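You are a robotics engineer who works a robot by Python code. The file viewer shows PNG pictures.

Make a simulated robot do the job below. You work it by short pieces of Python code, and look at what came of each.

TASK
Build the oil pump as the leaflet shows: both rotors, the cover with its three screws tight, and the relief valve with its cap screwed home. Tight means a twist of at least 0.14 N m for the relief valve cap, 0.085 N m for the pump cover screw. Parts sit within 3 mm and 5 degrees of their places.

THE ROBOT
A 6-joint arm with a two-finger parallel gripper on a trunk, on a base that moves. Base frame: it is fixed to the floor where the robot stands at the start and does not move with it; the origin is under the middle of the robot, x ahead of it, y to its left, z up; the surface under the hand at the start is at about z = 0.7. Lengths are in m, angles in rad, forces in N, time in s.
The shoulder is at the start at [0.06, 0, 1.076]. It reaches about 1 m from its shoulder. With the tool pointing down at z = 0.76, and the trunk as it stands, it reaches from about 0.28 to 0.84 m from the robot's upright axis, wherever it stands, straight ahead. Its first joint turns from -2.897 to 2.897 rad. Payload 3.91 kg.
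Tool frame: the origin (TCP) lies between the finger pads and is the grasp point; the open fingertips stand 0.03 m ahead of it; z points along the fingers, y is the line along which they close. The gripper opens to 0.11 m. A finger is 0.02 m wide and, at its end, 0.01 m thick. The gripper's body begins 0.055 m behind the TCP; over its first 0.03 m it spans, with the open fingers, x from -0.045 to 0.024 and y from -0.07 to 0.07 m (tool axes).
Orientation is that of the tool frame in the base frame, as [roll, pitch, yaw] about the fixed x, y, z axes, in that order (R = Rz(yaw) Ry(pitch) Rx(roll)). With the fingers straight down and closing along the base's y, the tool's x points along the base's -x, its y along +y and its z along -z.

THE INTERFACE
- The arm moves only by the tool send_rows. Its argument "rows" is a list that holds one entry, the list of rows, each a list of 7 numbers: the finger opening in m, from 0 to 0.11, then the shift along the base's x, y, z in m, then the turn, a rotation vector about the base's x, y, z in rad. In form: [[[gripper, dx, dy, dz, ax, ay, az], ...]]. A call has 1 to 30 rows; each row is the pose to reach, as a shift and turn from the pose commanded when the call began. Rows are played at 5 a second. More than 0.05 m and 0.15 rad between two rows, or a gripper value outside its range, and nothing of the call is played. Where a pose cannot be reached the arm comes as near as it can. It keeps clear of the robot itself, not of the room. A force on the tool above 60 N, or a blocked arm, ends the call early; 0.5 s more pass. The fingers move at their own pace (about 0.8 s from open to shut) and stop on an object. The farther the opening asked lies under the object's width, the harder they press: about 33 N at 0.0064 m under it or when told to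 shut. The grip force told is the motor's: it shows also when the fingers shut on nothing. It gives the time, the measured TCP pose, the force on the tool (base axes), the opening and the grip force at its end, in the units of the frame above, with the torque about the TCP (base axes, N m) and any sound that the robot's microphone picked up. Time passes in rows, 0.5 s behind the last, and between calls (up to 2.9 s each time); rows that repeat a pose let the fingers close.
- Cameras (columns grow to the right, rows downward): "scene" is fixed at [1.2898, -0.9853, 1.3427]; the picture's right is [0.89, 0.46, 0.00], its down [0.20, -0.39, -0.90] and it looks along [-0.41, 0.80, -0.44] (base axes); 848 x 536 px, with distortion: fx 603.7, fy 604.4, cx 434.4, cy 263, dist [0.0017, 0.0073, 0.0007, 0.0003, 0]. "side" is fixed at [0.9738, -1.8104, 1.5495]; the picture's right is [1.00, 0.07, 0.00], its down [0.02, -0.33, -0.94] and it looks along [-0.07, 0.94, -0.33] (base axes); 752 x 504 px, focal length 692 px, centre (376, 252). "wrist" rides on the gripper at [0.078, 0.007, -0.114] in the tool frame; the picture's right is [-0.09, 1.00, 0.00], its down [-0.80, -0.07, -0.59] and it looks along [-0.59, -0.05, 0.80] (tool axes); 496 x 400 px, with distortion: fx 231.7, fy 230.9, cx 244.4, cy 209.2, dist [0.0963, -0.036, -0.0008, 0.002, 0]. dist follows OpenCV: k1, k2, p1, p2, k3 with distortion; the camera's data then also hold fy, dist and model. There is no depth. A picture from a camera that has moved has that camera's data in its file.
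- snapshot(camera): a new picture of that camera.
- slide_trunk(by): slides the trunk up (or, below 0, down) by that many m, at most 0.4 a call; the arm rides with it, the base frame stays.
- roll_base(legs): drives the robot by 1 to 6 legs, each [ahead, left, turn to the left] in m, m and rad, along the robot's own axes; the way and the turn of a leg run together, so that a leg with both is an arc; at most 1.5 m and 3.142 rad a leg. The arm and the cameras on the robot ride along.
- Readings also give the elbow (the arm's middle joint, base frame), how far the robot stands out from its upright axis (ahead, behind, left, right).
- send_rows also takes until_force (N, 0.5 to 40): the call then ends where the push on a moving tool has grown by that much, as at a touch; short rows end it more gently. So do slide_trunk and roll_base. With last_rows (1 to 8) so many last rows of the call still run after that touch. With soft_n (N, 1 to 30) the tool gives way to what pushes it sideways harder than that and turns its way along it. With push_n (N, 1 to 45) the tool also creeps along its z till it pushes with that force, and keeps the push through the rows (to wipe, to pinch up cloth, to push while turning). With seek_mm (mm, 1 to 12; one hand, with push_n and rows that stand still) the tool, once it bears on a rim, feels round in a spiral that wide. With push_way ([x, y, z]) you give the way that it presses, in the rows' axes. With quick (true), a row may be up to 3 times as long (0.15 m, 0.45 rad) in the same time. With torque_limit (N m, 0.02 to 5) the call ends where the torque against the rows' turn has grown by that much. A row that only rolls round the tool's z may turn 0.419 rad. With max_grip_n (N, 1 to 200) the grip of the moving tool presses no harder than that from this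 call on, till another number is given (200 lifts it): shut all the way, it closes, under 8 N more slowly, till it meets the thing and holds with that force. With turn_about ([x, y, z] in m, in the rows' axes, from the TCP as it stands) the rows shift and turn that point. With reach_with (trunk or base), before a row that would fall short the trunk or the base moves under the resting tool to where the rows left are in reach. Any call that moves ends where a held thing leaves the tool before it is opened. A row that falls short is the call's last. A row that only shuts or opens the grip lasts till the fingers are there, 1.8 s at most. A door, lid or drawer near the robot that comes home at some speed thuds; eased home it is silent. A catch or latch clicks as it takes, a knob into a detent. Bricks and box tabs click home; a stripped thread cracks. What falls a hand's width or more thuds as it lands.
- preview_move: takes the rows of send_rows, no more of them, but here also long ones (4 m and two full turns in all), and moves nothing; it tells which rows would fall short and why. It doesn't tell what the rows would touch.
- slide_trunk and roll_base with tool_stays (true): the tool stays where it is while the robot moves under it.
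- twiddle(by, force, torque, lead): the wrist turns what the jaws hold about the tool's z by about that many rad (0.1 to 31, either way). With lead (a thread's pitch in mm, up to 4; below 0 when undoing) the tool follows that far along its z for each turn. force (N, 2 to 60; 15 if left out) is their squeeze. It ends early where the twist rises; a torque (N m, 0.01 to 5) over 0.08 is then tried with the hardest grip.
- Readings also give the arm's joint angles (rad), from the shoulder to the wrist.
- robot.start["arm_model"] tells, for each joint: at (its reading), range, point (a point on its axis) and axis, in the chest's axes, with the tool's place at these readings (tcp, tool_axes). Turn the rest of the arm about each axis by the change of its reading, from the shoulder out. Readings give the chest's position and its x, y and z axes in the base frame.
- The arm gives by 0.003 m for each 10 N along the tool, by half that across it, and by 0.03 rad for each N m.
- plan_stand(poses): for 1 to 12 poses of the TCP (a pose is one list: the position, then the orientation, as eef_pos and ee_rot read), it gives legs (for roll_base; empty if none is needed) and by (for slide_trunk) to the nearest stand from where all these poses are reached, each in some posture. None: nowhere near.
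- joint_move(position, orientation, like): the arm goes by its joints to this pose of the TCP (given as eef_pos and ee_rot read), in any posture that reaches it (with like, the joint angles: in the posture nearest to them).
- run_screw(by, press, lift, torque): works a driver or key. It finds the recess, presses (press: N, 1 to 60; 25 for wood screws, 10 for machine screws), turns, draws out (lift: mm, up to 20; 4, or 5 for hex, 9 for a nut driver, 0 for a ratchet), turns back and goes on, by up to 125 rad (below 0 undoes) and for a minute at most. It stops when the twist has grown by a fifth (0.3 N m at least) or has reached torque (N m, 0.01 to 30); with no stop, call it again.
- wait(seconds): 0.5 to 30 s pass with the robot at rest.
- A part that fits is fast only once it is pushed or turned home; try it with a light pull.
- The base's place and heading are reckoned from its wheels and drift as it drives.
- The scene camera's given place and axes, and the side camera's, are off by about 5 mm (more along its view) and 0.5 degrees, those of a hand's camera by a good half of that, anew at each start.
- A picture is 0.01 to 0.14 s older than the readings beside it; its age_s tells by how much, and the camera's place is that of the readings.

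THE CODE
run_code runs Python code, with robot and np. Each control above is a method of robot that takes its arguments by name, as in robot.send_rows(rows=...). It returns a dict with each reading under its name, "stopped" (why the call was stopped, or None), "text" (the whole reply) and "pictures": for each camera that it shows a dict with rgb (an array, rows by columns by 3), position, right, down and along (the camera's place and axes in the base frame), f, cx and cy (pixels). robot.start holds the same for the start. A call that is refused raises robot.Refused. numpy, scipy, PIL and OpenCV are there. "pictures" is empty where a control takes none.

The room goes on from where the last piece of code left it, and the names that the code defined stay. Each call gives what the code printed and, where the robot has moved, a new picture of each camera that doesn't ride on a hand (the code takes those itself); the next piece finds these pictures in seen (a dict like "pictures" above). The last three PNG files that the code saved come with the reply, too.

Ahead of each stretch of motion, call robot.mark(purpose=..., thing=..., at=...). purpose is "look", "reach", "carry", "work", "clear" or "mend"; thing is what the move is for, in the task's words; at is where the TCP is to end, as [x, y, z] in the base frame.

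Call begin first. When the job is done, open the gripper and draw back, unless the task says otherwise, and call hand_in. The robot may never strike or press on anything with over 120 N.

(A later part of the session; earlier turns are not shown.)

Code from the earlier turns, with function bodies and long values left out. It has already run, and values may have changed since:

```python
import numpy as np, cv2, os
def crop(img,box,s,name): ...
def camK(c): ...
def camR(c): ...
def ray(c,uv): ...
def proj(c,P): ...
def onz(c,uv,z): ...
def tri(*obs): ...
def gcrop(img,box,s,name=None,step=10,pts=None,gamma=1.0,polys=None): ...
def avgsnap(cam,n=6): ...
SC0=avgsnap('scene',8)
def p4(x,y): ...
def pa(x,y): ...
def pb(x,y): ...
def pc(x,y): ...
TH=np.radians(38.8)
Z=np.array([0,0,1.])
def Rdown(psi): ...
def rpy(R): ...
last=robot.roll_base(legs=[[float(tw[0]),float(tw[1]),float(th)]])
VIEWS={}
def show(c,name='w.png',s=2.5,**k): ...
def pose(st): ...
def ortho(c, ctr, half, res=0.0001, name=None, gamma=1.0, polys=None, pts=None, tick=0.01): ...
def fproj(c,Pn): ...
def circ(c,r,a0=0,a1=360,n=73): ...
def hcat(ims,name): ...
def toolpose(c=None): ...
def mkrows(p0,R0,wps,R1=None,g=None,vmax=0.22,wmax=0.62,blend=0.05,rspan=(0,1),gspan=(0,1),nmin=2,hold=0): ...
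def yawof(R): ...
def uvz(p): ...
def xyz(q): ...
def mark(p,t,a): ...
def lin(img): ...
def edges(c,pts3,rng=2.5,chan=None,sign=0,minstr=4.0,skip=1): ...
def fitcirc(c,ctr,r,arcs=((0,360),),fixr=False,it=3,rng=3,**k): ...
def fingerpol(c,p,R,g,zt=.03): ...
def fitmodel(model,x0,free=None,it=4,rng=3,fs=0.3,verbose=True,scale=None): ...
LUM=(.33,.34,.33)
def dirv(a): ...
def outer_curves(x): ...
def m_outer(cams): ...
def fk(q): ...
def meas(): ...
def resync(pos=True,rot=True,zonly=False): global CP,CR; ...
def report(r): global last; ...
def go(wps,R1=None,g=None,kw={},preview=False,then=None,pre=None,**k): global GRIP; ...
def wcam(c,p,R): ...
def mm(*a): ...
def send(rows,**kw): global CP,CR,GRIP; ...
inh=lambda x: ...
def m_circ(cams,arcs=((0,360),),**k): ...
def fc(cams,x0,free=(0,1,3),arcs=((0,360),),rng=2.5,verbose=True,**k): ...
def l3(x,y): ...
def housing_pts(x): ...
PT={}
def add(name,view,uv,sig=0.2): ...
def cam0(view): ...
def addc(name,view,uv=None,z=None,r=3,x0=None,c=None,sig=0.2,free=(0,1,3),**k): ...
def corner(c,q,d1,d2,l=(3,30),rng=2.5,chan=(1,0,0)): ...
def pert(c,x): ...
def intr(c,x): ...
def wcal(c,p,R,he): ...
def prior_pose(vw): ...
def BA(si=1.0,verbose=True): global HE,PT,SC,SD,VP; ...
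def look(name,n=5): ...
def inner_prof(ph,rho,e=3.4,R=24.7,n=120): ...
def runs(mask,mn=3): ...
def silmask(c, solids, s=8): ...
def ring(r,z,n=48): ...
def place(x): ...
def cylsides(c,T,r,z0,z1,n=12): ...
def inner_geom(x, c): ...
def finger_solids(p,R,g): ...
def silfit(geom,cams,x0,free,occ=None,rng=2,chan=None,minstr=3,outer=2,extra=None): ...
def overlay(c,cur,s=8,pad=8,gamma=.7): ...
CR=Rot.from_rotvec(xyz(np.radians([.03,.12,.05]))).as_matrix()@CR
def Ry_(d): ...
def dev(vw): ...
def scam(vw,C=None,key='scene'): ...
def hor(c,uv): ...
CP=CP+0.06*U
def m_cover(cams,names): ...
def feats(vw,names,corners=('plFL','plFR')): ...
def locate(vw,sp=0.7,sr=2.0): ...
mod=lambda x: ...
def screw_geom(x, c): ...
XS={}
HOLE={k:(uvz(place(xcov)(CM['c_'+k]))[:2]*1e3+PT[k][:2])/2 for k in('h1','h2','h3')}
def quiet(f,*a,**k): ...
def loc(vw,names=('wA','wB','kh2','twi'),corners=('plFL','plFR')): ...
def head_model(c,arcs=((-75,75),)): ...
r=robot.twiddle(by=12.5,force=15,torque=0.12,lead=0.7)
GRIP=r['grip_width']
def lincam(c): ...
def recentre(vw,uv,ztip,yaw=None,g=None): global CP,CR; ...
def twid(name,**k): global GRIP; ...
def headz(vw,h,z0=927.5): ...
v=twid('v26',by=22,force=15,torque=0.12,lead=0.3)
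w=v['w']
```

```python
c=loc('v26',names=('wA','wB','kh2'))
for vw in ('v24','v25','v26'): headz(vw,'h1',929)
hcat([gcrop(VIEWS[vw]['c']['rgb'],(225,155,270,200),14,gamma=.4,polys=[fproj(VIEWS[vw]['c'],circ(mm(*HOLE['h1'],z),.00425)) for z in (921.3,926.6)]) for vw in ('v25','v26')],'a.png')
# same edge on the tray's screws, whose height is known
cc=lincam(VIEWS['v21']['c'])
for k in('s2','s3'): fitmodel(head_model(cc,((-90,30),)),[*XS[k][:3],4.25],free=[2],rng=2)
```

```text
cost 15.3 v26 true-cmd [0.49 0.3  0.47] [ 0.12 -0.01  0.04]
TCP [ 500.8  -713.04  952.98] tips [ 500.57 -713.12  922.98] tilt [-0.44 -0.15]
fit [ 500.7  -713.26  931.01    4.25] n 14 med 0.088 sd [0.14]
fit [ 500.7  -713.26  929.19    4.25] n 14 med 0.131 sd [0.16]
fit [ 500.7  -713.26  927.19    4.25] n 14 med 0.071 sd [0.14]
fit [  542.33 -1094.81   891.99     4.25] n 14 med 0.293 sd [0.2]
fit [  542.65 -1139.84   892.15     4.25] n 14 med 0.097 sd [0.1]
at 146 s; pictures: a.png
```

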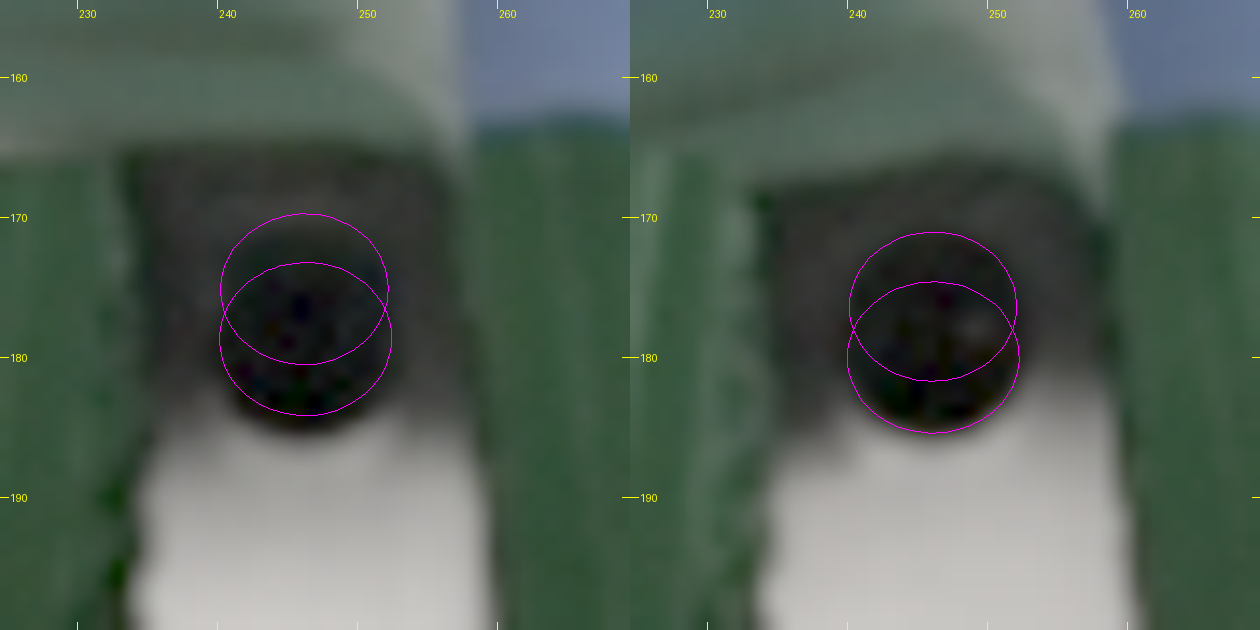

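```python
def nip(ang=0.3,n=8,lim=0.16):
    z=CR[:,2]
    send([[0.0,0,0,0,0,0,0]],max_grip_n=200)
    return send([[0.0,0,0,0,*map(float,z*ang*(i+1)/n)] for i in range(n)],torque_limit=lim)
mark('work','pump cover screw',CP)
r=nip()
```

```text
t 146.3 uvz [ 499.9 -713.3  952.1] meas-cmd [-0.4  0.  -0.4] yaw -9.59 tilt [-0.47 -0.27] F [-0.2  1.  -0.5] T [0.    0.064 0.   ] g 0.0082 33.3 q [0.014, 0.469, 0.0, 2.061, -0.007, 0.618, 0.15] | stop: None ['mean force: [0.28, 0.18, 0.04]', "joints allow a turn about the tool's z of: [2.793, -3.142]"]
t 148.6 uvz [ 501.  -712.9  952.8] meas-cmd [0.7 0.4 0.3] yaw -26.22 tilt [-0.43 -0.11] F [ 1.3 -0.8  0.8] T [-0.006 -0.072  0.11 ] g 0.0088 32.9 q [0.014, 0.469, 0.0, 2.061, -0.003, 0.618, 0.436] | stop: None ["joints allow a turn about the tool's z of: [2.443, -3.316]"]
at 149 s; pictures: scene, side
```

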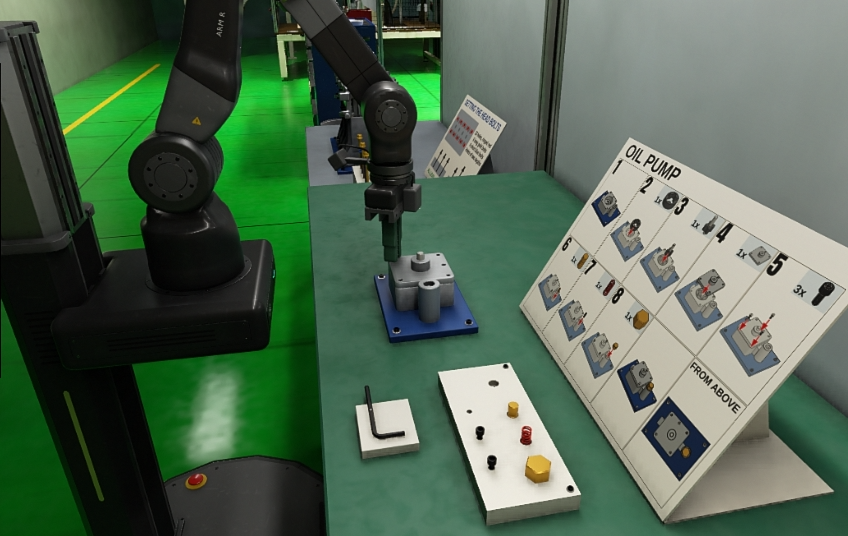

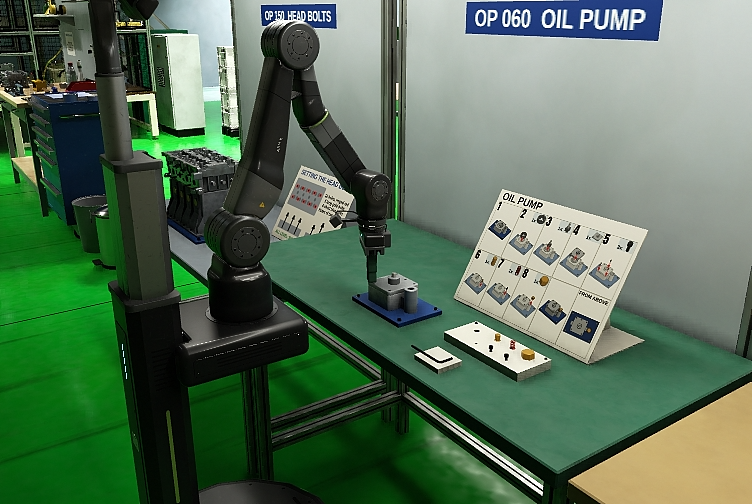

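```python
z=CR[:,2]
r=send([[0.0,0,0,0,*map(float,z*0.45*(i+1)/8)] for i in range(8)],torque_limit=0.1)
r=report(robot.wait(seconds=0.5))
```

```text
t 150.5 uvz [ 500.8 -712.6  952.4] meas-cmd [ 0.5  0.7 -0.1] yaw -52.29 tilt [-0.23 -0.26] F [2.  1.9 2.1] T [ 0.053 -0.094  0.03 ] g 0.0088 33.1 q [0.014, 0.469, 0.0, 2.063, -0.009, 0.613, 0.897] | stop: None ["joints allow a turn about the tool's z of: [2.094, -3.84]"]
t 151.0 uvz [ 500.9 -712.6  952.4] meas-cmd [ 0.6  0.8 -0.1] yaw -52.29 tilt [-0.23 -0.26] F [1.9 2.5 1.9] T [ 0.045 -0.088  0.   ] g 0.0088 33.7 q [0.012, 0.469, 0.0, 2.063, -0.009, 0.613, 0.899] | stop: None ['mean force: [-0.16, 3.4, 0.82]']
at 151 s; pictures: scene, side
```

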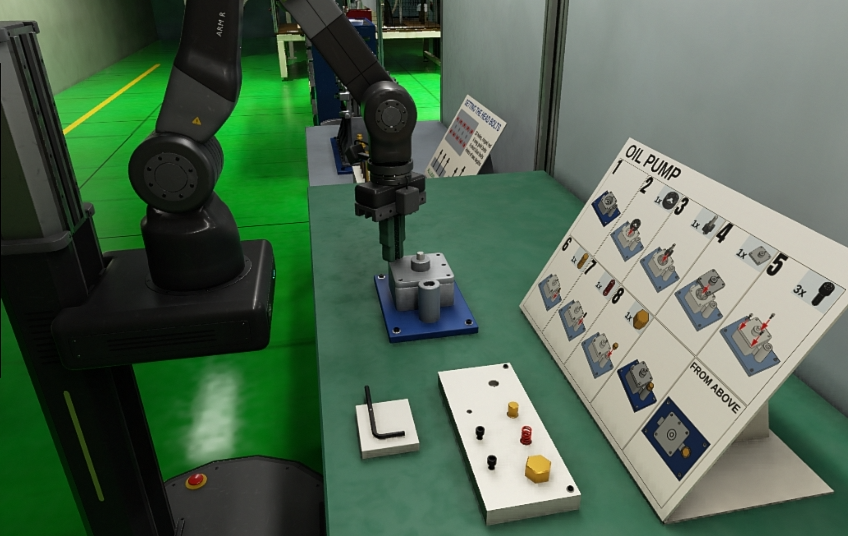

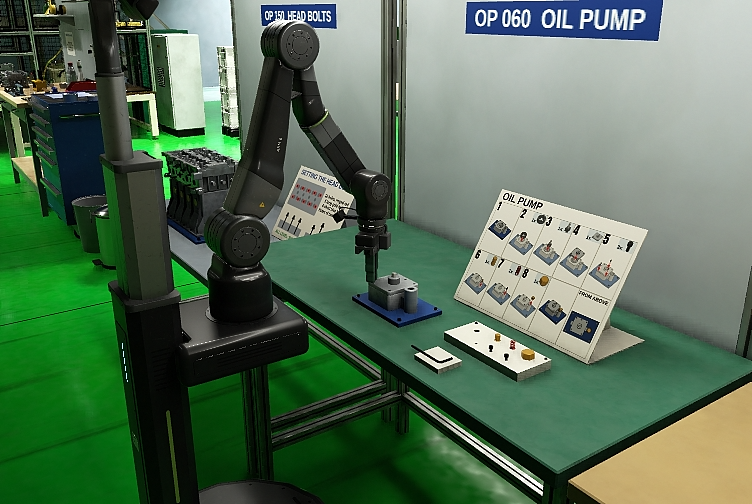

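```python
z=CR[:,2]
r=send([[0.0,0,0,0,*map(float,z*0.45*(i+1)/10)] for i in range(10)],torque_limit=0.14)
v=look('v27'); gcrop(v['w']['rgb'],(215,145,275,215),10,'a.png',gamma=.4)
```

```text
t 153.5 uvz [ 501.8 -713.8  953. ] meas-cmd [ 1.5 -0.5  0.4] yaw -77.78 tilt [-0.48 -0.23] F [ 2.3  2.  -0.1] T [ 0.076 -0.049  0.11 ] g 0.0082 33.4 q [0.016, 0.469, 0.0, 2.059, -0.005, 0.62, 1.337] | stop: None ["joints allow a turn about the tool's z of: [1.571, -4.363]"]
at 154 s; pictures: scene, side, a.png
```

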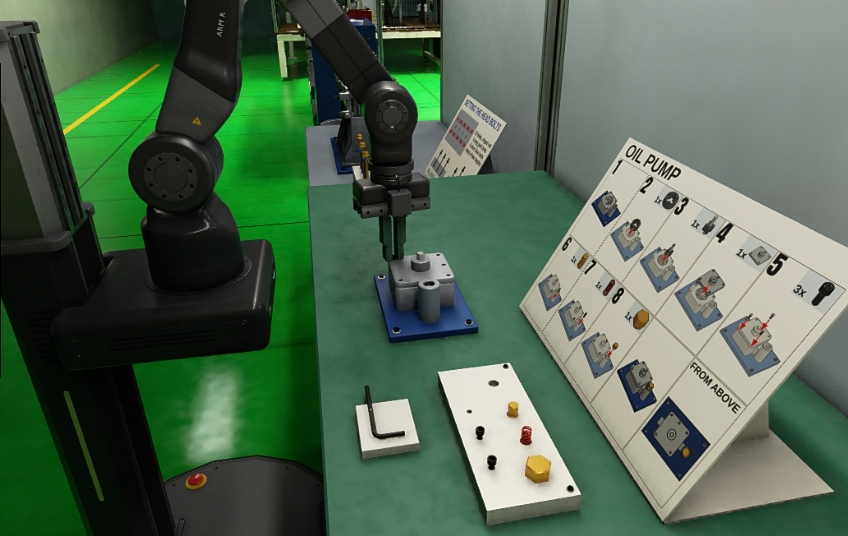

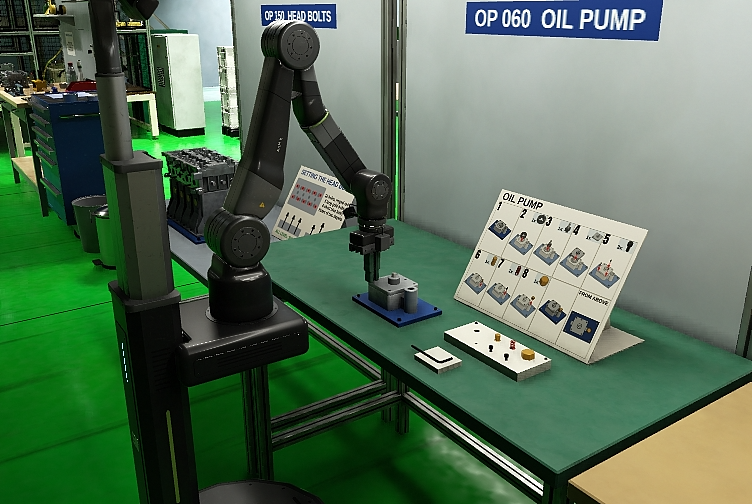

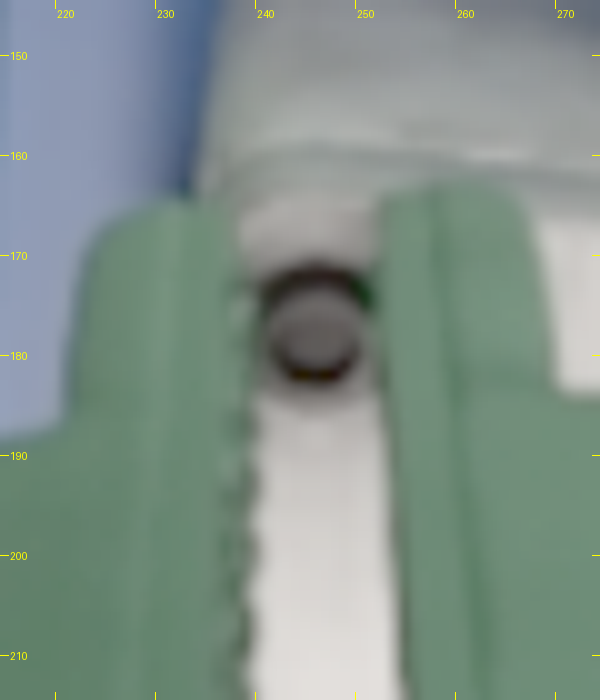

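```python
ts=[last['torque'][2]]
for i in range(3):
    r=robot.wait(seconds=0.5); ts.append(r['torque'][2])
report(r); print(ts,np.mean(ts))
c=loc('v27',names=('wA','wB','kh3'),corners=('plFL',))
gcrop(c['rgb'],(225,155,270,200),16,'a.png',gamma=.4,polys=[fproj(c,circ(mm(*HOLE['h1'],z),.00425)) for z in (921.3,926.4)])
```

```text
t 155.0 uvz [ 502.  -713.8  953. ] meas-cmd [ 1.7 -0.5  0.5] yaw -77.95 tilt [-0.53 -0.23] F [1.2 2.4 0. ] T [ 0.116 -0.016  0.   ] g 0.0082 33.0 q [0.016, 0.471, 0.0, 2.059, -0.005, 0.62, 1.34] | stop: None ['mean force: [-0.45, 3.44, 0.3]']
[0.11, 0.04, 0.02, 0.0] 0.042499999999999996
cost 17.0 v27 true-cmd [0.93 0.11 0.14] [0.05 0.07 0.39]
TCP [ 501.24 -713.22  952.65] tips [ 500.97 -713.34  922.65] tilt [-0.51 -0.22]
at 155 s; pictures: scene, side, a.png
```

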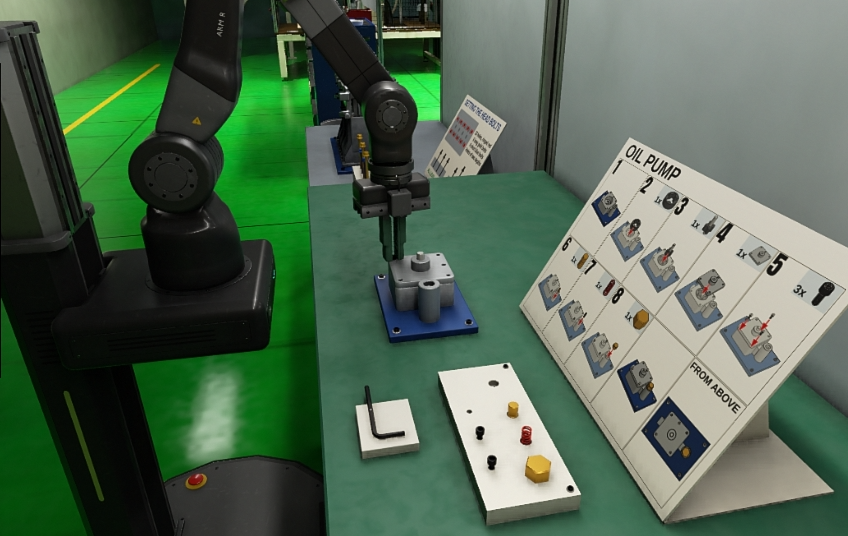

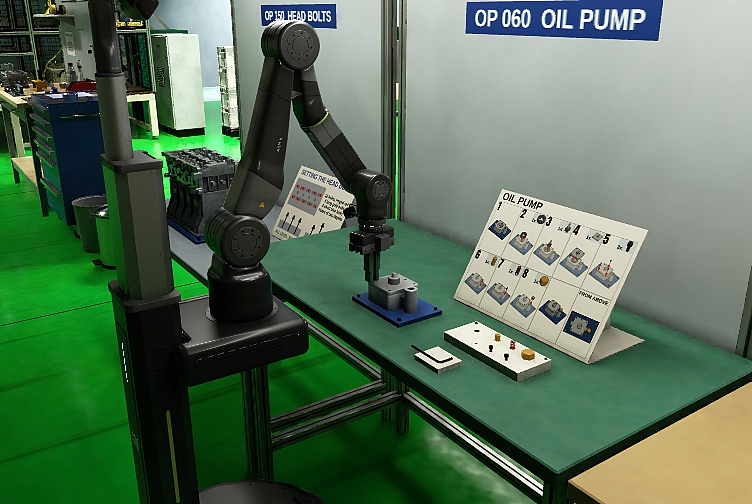

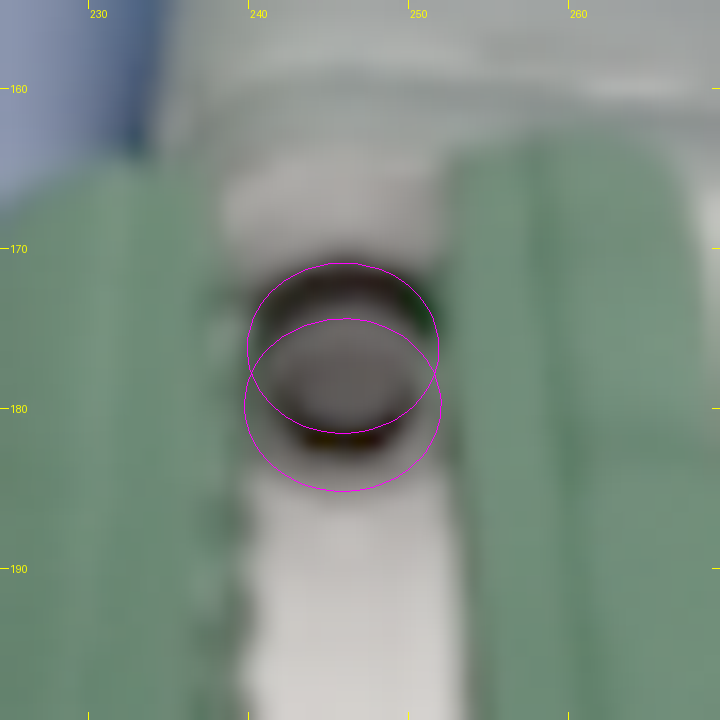

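```python
mark('clear','pump cover screw',CP+0.04*Z)
send([[0.018,0,0,0,0,0,0]])
CP=CP+mm(.4,.3,.3)
tgt=mm(542.4,-1094.0,912)
mark('reach','pump cover screw',tgt)
go([CP+0.06*Z,mm(542.4,-1094.0,975),tgt],Ry_(0),g=0.026,blend=0.03,gspan=(.25,.8),rspan=(.08,.85),vmax=0.18)
v=look('v28'); c=loc('v28',names=(),corners=('trFL','trFR'))
x_,cur=silfit(screw_geom,[c],XS['s3'],free=[0,1],chan=LUM)
x_=fitmodel(head_model(lincam(c),((-75,75),)),[*XS['s2'][:3],4.25],free=[0,1],rng=2)
hcat([gcrop(c['rgb'],(205,135,285,215),8,gamma=.55),gcrop(v['s']['rgb'],(375,235,465,305),9,gamma=.7)],'a.png')
```

```text
t 155.8 uvz [ 500.8 -714.1  952.4] meas-cmd [ 0.5 -0.7 -0.1] yaw -77.96 tilt [-0.51 -0.14] F [ 0.1 -0.1 -0.4] T [ 0.011  0.03  -0.02 ] g 0.0184 0.0 q [0.017, 0.469, 0.0, 2.061, -0.003, 0.62, 1.339] | stop: None ['mean force: [-0.33, 1.65, -0.31]', "joints allow a turn about the tool's z of: [1.571, -4.363]"]
t 159.9 uvz [  542.3 -1094.    910.8] meas-cmd [-0.1  0.  -1.2] yaw 0.25 tilt [-0.19  0.15] F [-0.8 -1.  -0.1] T [0.   0.   0.01] g 0.0254 0.1 q [0.784, 0.927, 0.0, 1.29, -0.002, 0.929, -0.798] | stop: None ["joints allow a turn about the tool's z of: [3.665, -2.094]"]
cost 0.2 v28 true-cmd [-0.29  0.1  -0.86] [0.1  0.11 0.13]
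TCP [  542.11 -1093.9    911.14] tips [  542.05 -1093.85   881.14] tilt [-0.11  0.1 ]
fit [  543.08 -1140.19   891.95     0.       0.       0.       4.62     5.47     3.37    12.34] n 102 med 0.128 sd [0.06 0.04]
fit [  542.75 -1095.01   891.76     4.25] n 14 med 0.066 sd [0.1 0.1]
at 160 s; pictures: scene, side, a.png
```

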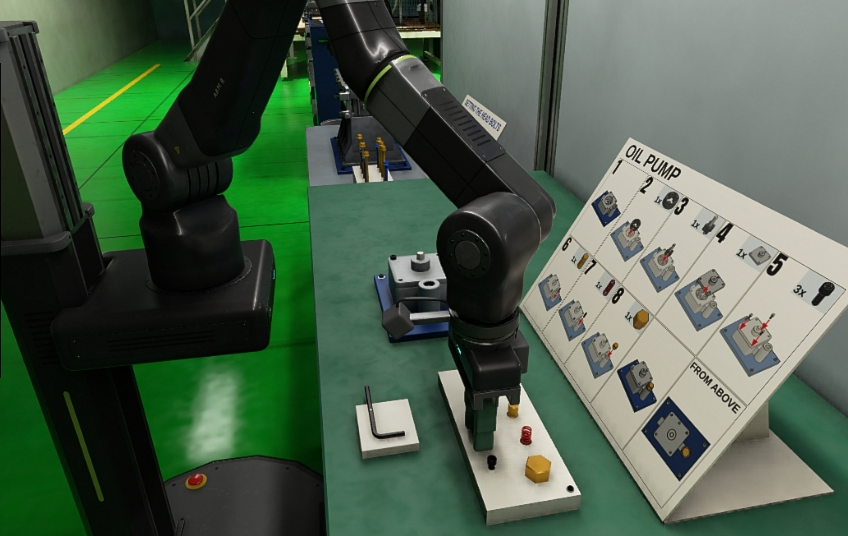

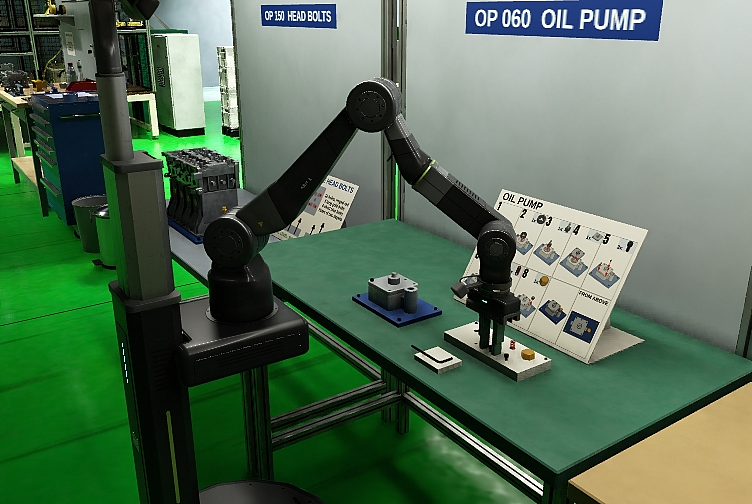

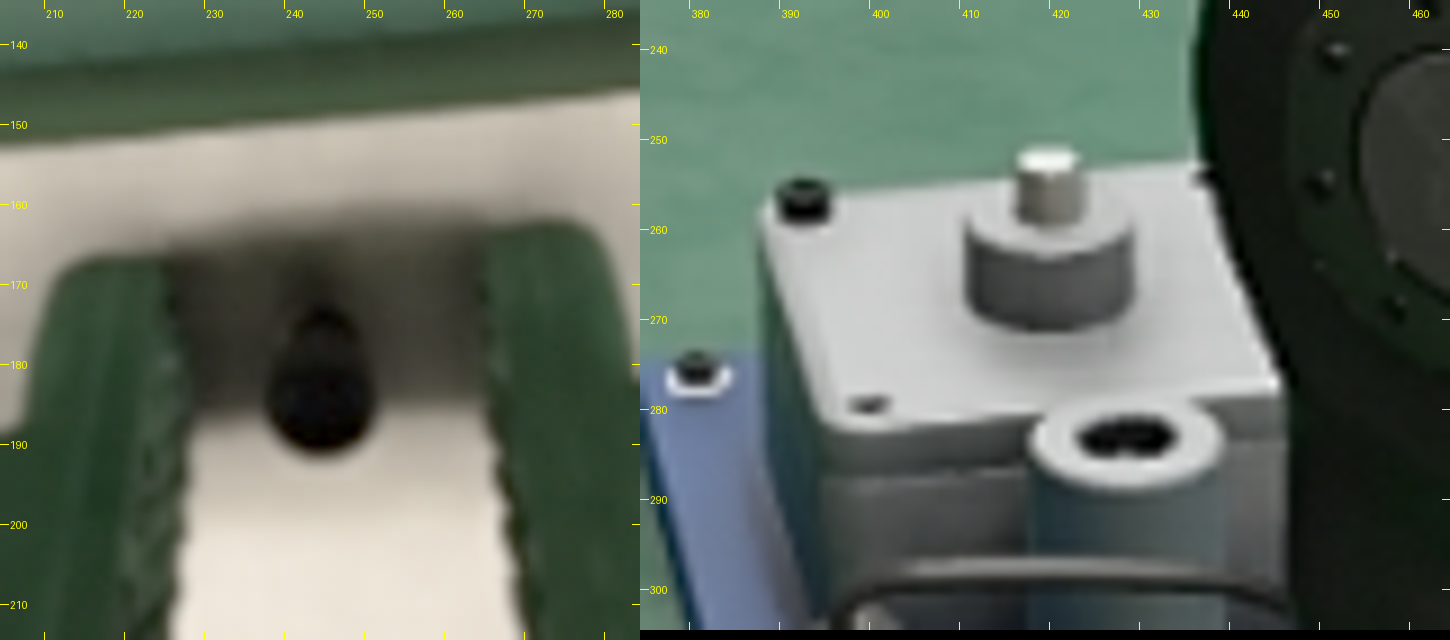

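```python
d=mm(.6,-1.0,0); send([[0.0,*map(float,d),0,0,0]])
h=HOLE['h3']
mark('carry','pump cover screw',mm(*h,953))
go([CP+0.08*Z,mm(h[0]+.3,h[1]-.5,994),mm(h[0]+.3,h[1]-.5,967)],Ry_(0),vmax=0.17,blend=0.04)
v=look('v29'); c=loc('v29',names=('wA','wB','kh2','twi')); show(c)
def screwview(vw,h,name='a.png'):
    c=VIEWS[vw]['c']; s_=scam(vw); p,R=VP[vw]
    a=fitmodel(head_model(lincam(c),((-60,60),)),[*(uvz(p+R@[0,0,.019])*1e3),4.25],free=[0,1],rng=2)
    xs=np.array([*a[:3],0,0,0,4.25,5,2.5,19]); ims=[]; u0=fproj(s_,mm(PT['k'+h])).astype(int)
    for cc,box,s in ((c,(230,155,262,198),18),(s_,(u0[0]-12,u0[1]-18,u0[0]+13,u0[1]+7),24)):
        ims.append(gcrop(cc['rgb'],box,s,gamma=.5,polys=[fproj(cc,q) for q in screw_geom(xs,cc)[1]]+[fproj(cc,circ(mm(PT['k'+h]),.0034))]))
    hcat(ims,name); print('hole',HOLE[h])
screwview('v29','h3')
```

```text
t 160.7 uvz [  542.6 -1094.8   910.8] meas-cmd [-0.4  0.2 -1.2] yaw 0.32 tilt [0.3  0.09] F [ 0.  -0.4  0.2] T [0.02  0.009 0.01 ] g 0.0085 32.9 q [0.787, 0.927, 0.0, 1.288, 0.005, 0.925, -0.803] | stop: None ["joints allow a turn about the tool's z of: [3.665, -2.094]"]
t 164.3 uvz [ 576.5 -749.8  966.3] meas-cmd [ 0.1  0.4 -0.7] yaw 0.27 tilt [ 0.08 -0.04] F [-0.   0.8 -0.3] T [-0.016  0.013  0.01 ] g 0.0085 33.0 q [0.105, 0.557, 0.0, 1.82, 0.0, 0.763, -0.117] | stop: None ["joints allow a turn about the tool's z of: [3.142, -2.793]"]
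cost 33.3 v29 true-cmd [ 0.11  0.28 -0.73] [-0.05 -0.11  0.19]
TCP [ 576.52 -749.92  966.27] tips [ 576.58 -749.95  936.27] tilt [ 0.11 -0.05]
fit [ 576.47 -750.04  947.27    4.25] n 14 med 0.028 sd [0.08 0.12]
hole [ 576.1148 -749.702 ]
at 164 s; pictures: scene, side, w.png, a.png
```

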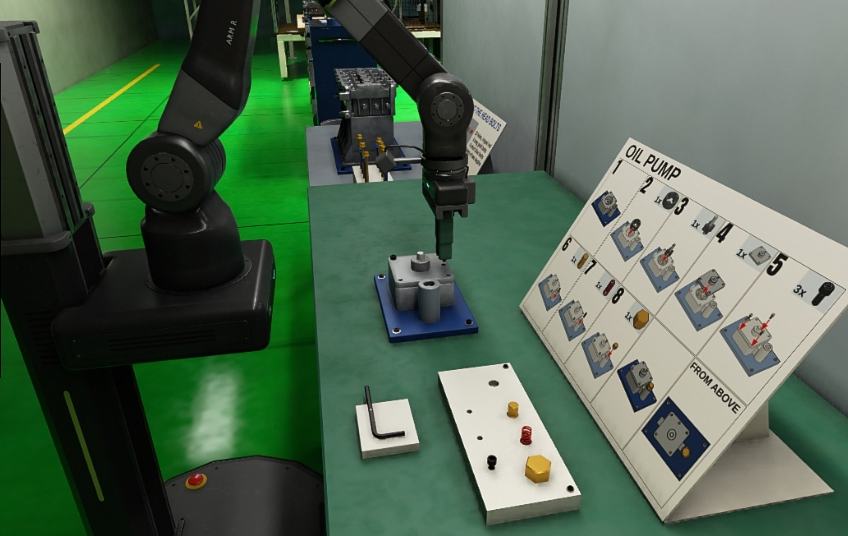

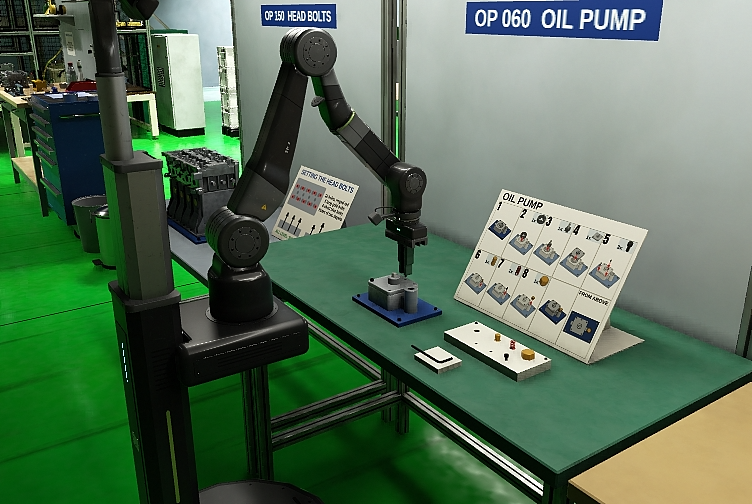

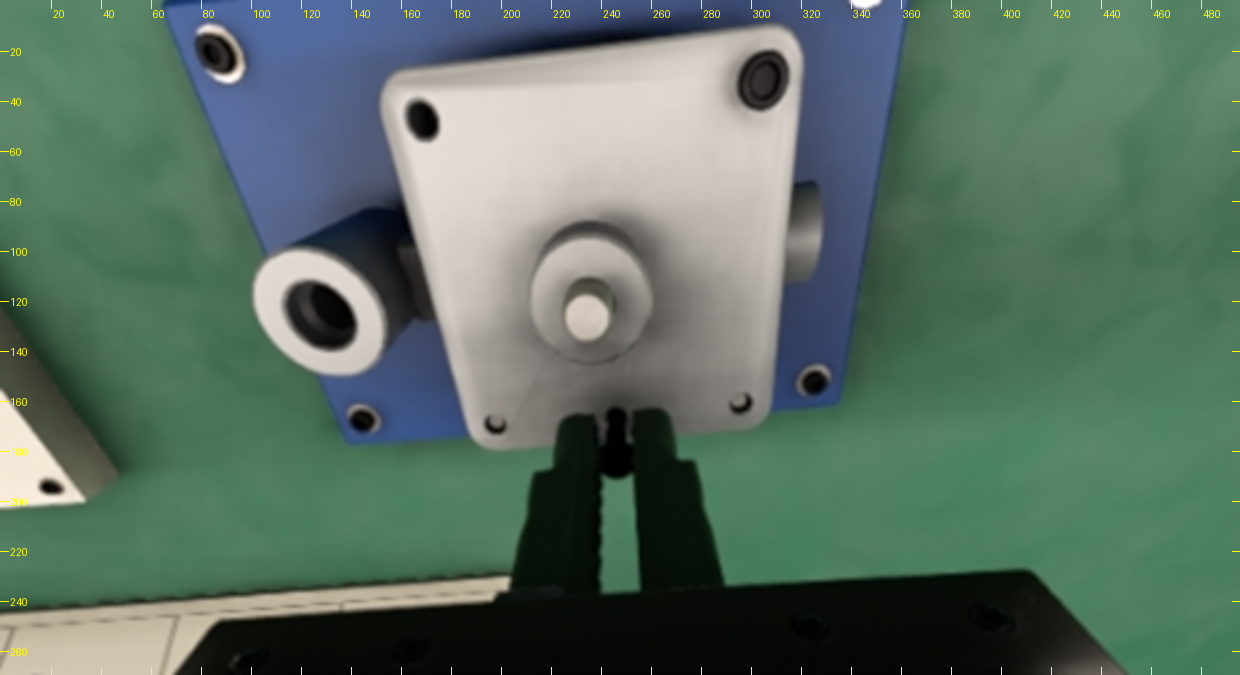

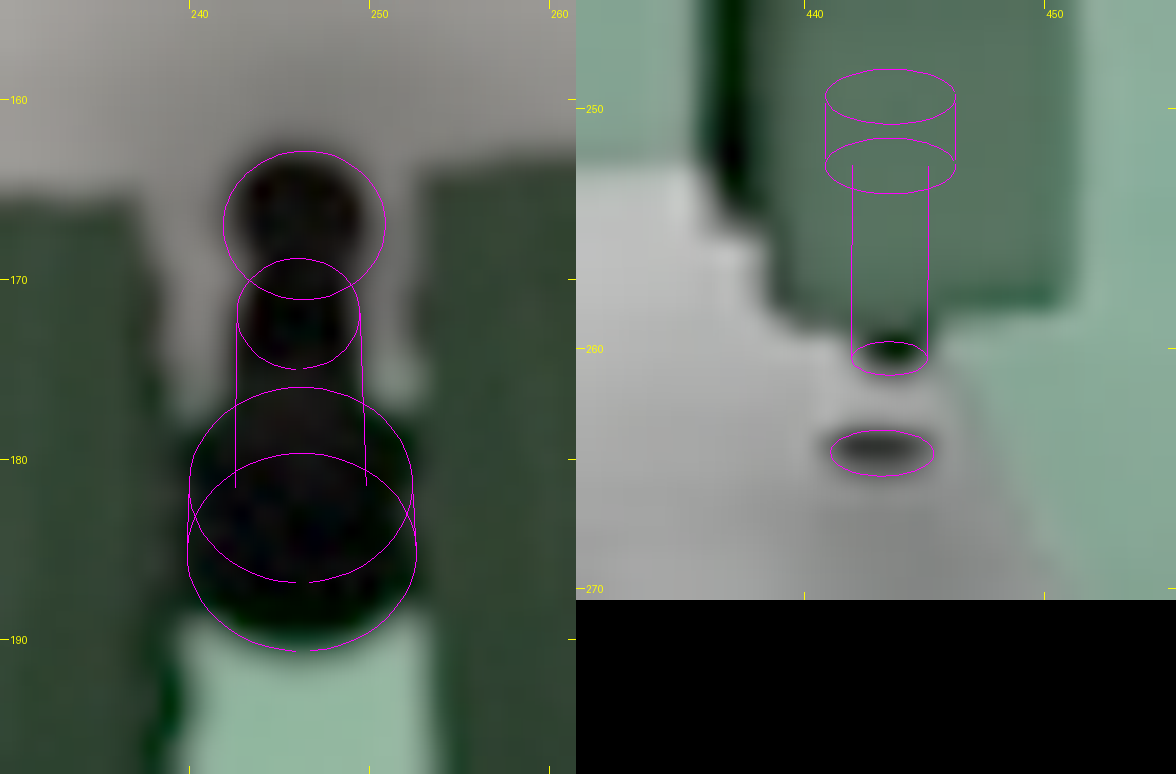

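```python
q=uvz(CP)*1e3
r=go([mm(q[0]-.6,q[1]+.15,963),mm(q[0]-.6,q[1]+.15,954.2)],vmax=0.014,blend=0.001,kw=dict(until_force=4))
if not r['stopped']: send([[0.017,0,0,0,0,0,0]])
v=look('v30'); c=loc('v30',names=('wB','kh2','twi'),corners=()); headz('v30','h3',931)
gcrop(c['rgb'],(215,145,275,215),10,'a.png',gamma=.5,polys=[fproj(c,circ(mm(*HOLE['h3'],z),.00425)) for z in (921.3,930.5)])
```

```text
t 166.1 uvz [ 575.7 -749.6  954.2] meas-cmd [-0.1  0.4  0. ] yaw 0.29 tilt [ 0.12 -0.05] F [0.1 0.4 0.4] T [-0.005 -0.022  0.   ] g 0.0085 32.7 q [0.105, 0.583, 0.0, 1.829, 0.0, 0.728, -0.119] | stop: None ["joints allow a turn about the tool's z of: [3.142, -2.793]"]
t 166.9 uvz [ 575.6 -749.7  953.7] meas-cmd [-0.2  0.4 -0.5] yaw 0.29 tilt [ 0.04 -0.04] F [0.2 0.5 0.2] T [0.048 0.012 0.02 ] g 0.0174 0.1 q [0.105, 0.585, 0.0, 1.829, 0.0, 0.728, -0.119] | stop: None ['mean force: [0.11, 0.02, 0.15]', "joints allow a turn about the tool's z of: [3.142, -2.793]"]
cost 13.9 v30 true-cmd [ 0.35 -0.08 -0.46] [-0.01 -0.    0.22]
TCP [ 576.16 -750.13  953.74] tips [ 576.16 -750.14  923.74] tilt [ 0.   -0.01]
fit [ 576.11 -749.7   930.24    4.25] n 14 med 0.088 sd [0.15]
at 167 s; pictures: scene, side, a.png
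```

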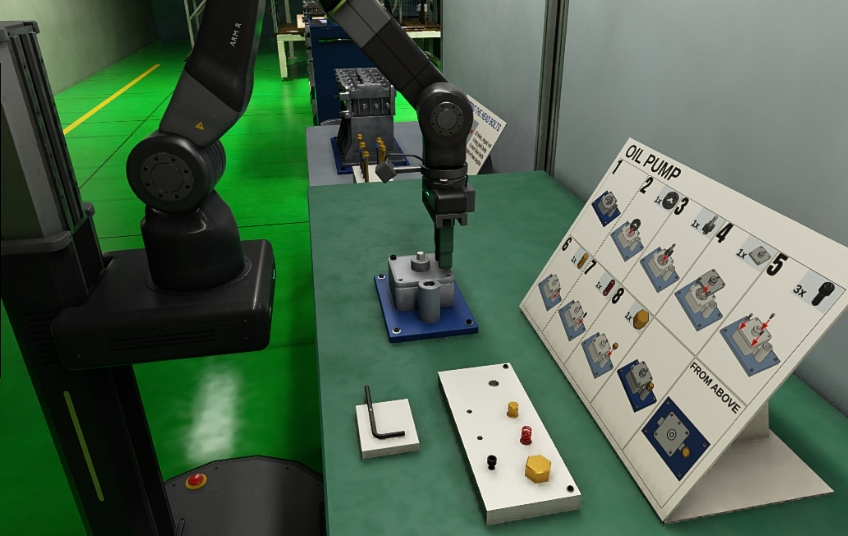

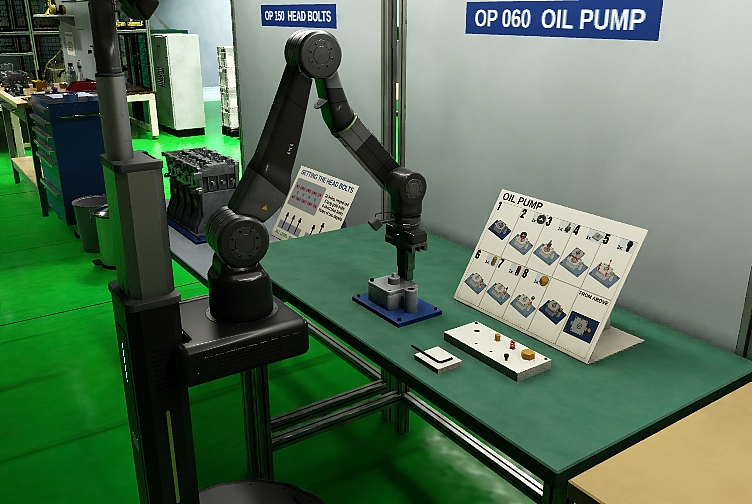

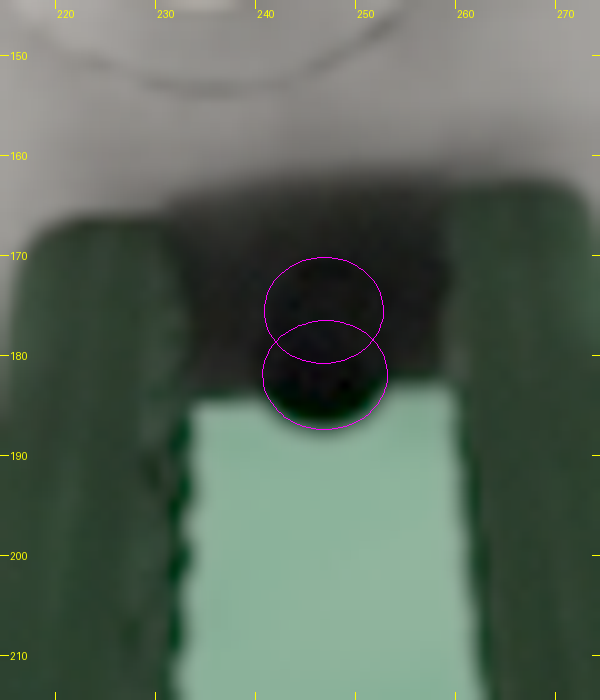

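```python
mark('work','pump cover screw',mm(*HOLE['h3'],952.3))
v=twid('v31',by=31,force=15,torque=0.14,lead=0.33)
c=loc('v31',names=('kh2','twi'),corners=()); show(c); headz('v31','h3',927.5)
hcat([gcrop(c['rgb'],(215,145,275,215),8,gamma=.5,polys=[fproj(c,circ(mm(*HOLE['h3'],z),.00425)) for z in (921.3,926.4)]),gcrop(v['s']['rgb'],(410,230,465,285),10,gamma=.6)],'a.png')
```

```text
t 235.6 uvz [ 575.6 -749.3  951.6] meas-cmd [-0.2  0.7 -2.6] yaw 39.23 tilt [0.54 0.26] F [0.  0.9 0.4] T [-0.006 -0.008  0.   ] g 0.0154 0.0 q [0.108, 0.586, 0.0, 1.833, 0.009, 0.714, -0.808] | stop: it turns too hard, or the strokes slip, at about 0.10 N m ['mean force: [0.04, -0.03, -0.78]', 'fingers rolled: 25.272', 'strokes: 12', 'stopped: it turns too hard, or the strokes slip, at about 0.10 N m']
cost 18.6 v31 true-cmd [ 0.51 -0.32 -0.76] [ 0.   -0.02  0.1 ]
TCP [ 576.09 -749.62  950.85] tips [ 576.38 -749.48  920.86] tilt [0.56 0.26]
fit [ 576.11 -749.7   925.69    4.25] n 14 med 0.122 sd [0.16]
at 236 s; pictures: scene, side, w.png, a.png
```

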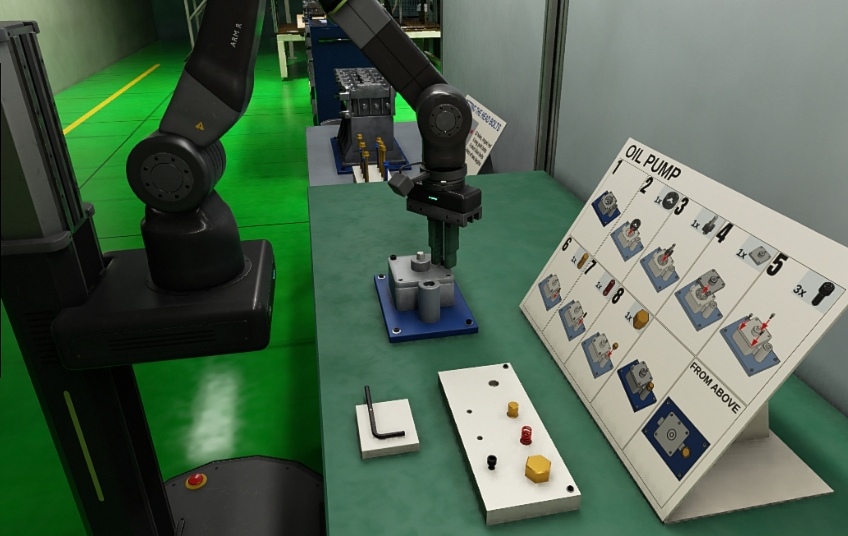

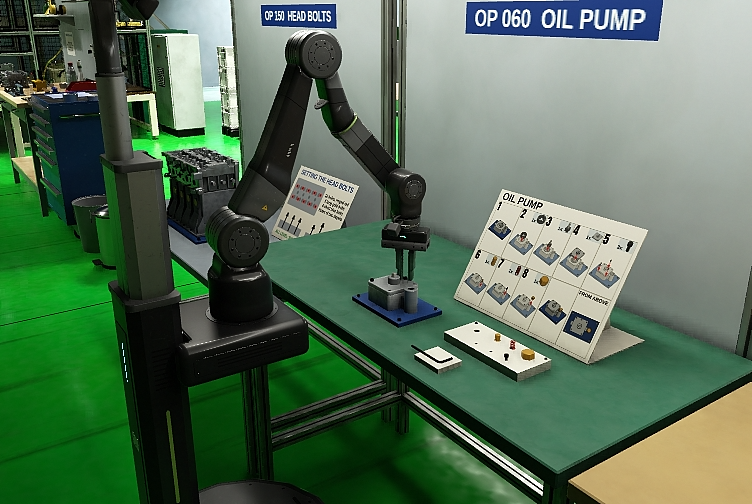

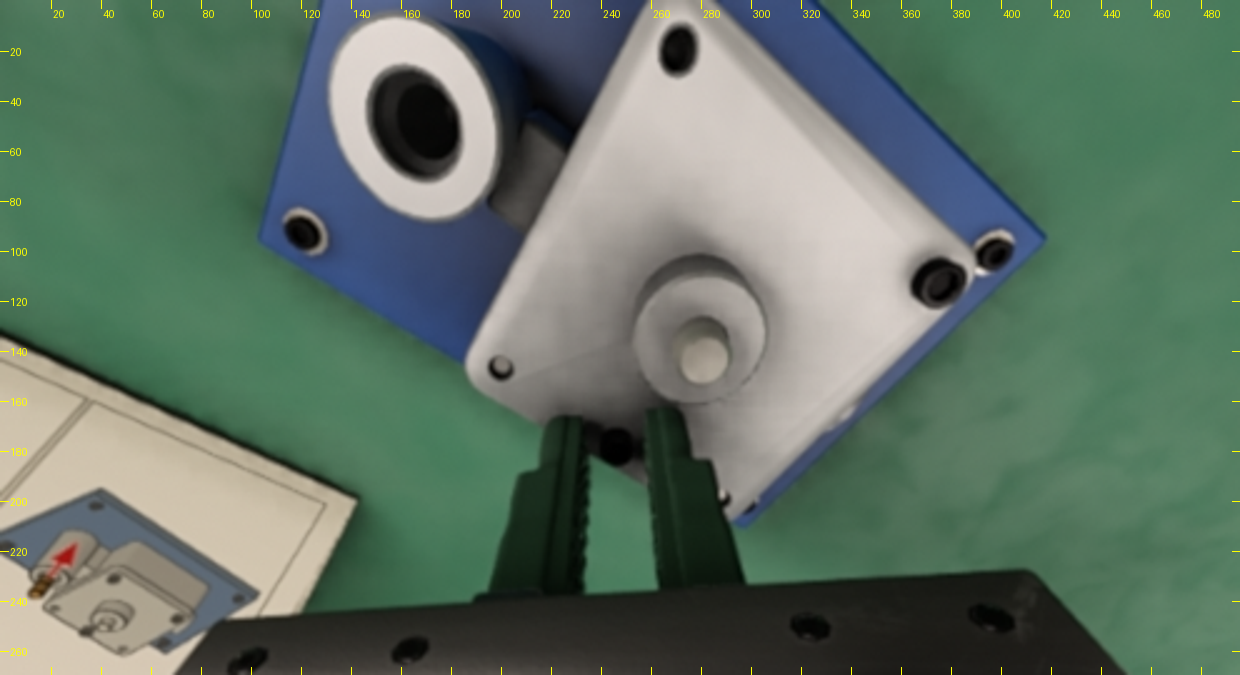

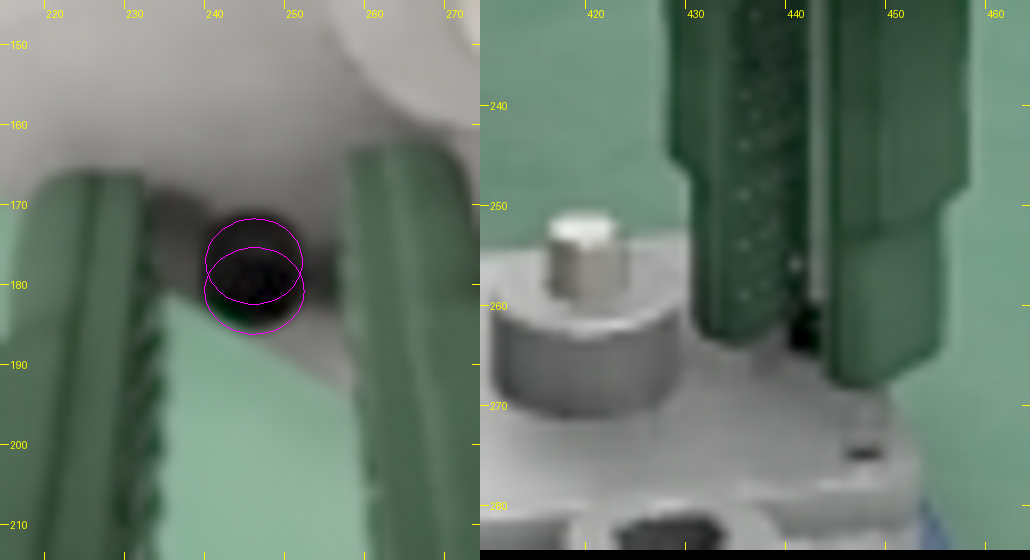

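```python
mark('work','pump cover screw',CP)
z=CR[:,2]
send([[0.0,0,0,0.0005,0,0,0]],max_grip_n=200)
r=send([[0.0,0,0,0,*map(float,z*1.3*(i+1)/16)] for i in range(16)],torque_limit=0.12)
```

```text
t 236.4 uvz [ 575.5 -749.3  952. ] meas-cmd [-0.1 -0.  -0.1] yaw 39.32 tilt [0.47 0.31] F [-0.4  0.2 -0.4] T [-0.034 -0.011  0.03 ] g 0.0085 33.0 q [0.108, 0.586, 0.0, 1.833, 0.009, 0.716, -0.808] | stop: None ["joints allow a turn about the tool's z of: [3.84, -2.094]"]
t 241.3 uvz [ 575.5 -748.8  952.6] meas-cmd [-0.   0.5  0.5] yaw -34.88 tilt [0.54 0.34] F [0.2 0.9 0.5] T [-0.037  0.017  0.05 ] g 0.0086 33.7 q [0.108, 0.585, 0.0, 1.834, 0.012, 0.714, 0.483] | stop: None ["joints allow a turn about the tool's z of: [2.443, -3.491]"]
at 241 s; pictures: scene, side
```

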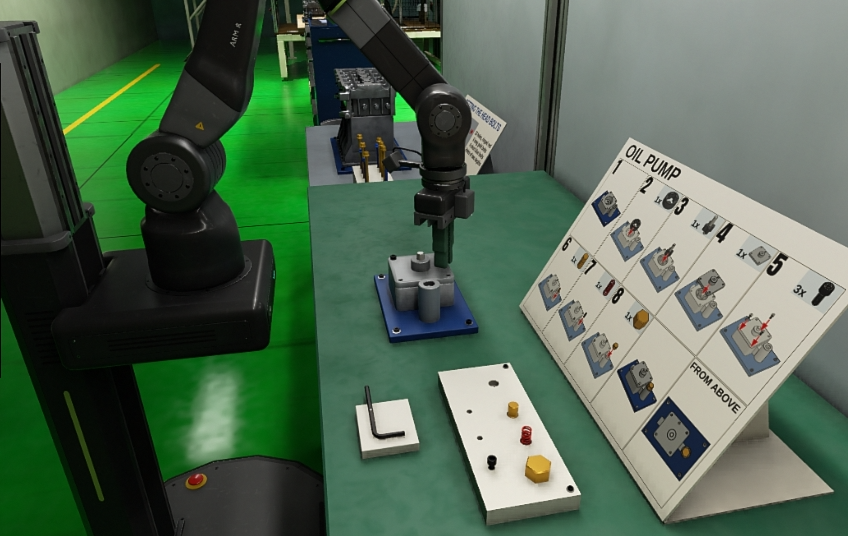

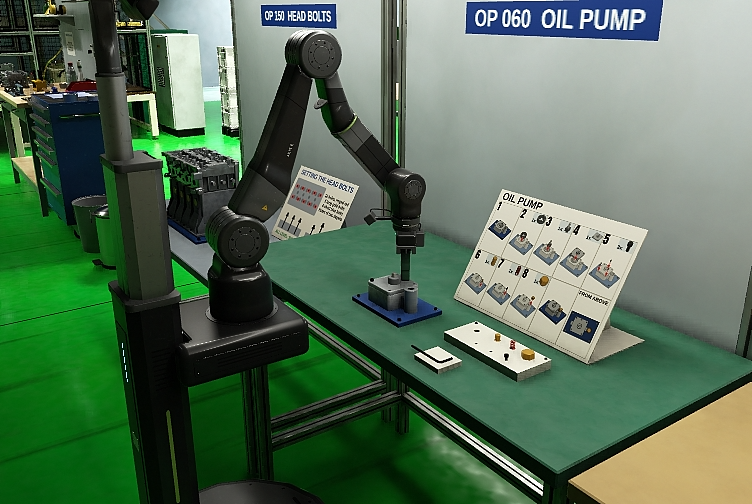

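```python
z=CR[:,2]
r=send([[0.0,0,0,0,*map(float,z*1.1*(i+1)/12)] for i in range(12)],torque_limit=0.10)
v=look('v32')
hcat([gcrop(SC0['rgb'],(350,375,425,465),9,gamma=.6),ortho(SC,mm(440,-1015,873),.07,res=.00018,gamma=.6)],'a.png')
gcrop(VIEWS['v21']['c']['rgb'],(160,0,340,80),7,'b.png',gamma=.5)
show(VIEWS['v28']['c'],gamma=.6)
```

```text
t 244.0 uvz [ 576.9 -749.3  952.7] meas-cmd [ 1.3 -0.   0.6] yaw -97.95 tilt [0.17 0.16] F [-0.6  0.2 -0.5] T [-0.027 -0.017  0.08 ] g 0.0088 33.1 q [0.106, 0.586, 0.0, 1.831, 0.005, 0.721, 1.592] | stop: None ["joints allow a turn about the tool's z of: [1.396, -4.538]"]
at 244 s; pictures: scene, side, a.png, b.png, w.png
```

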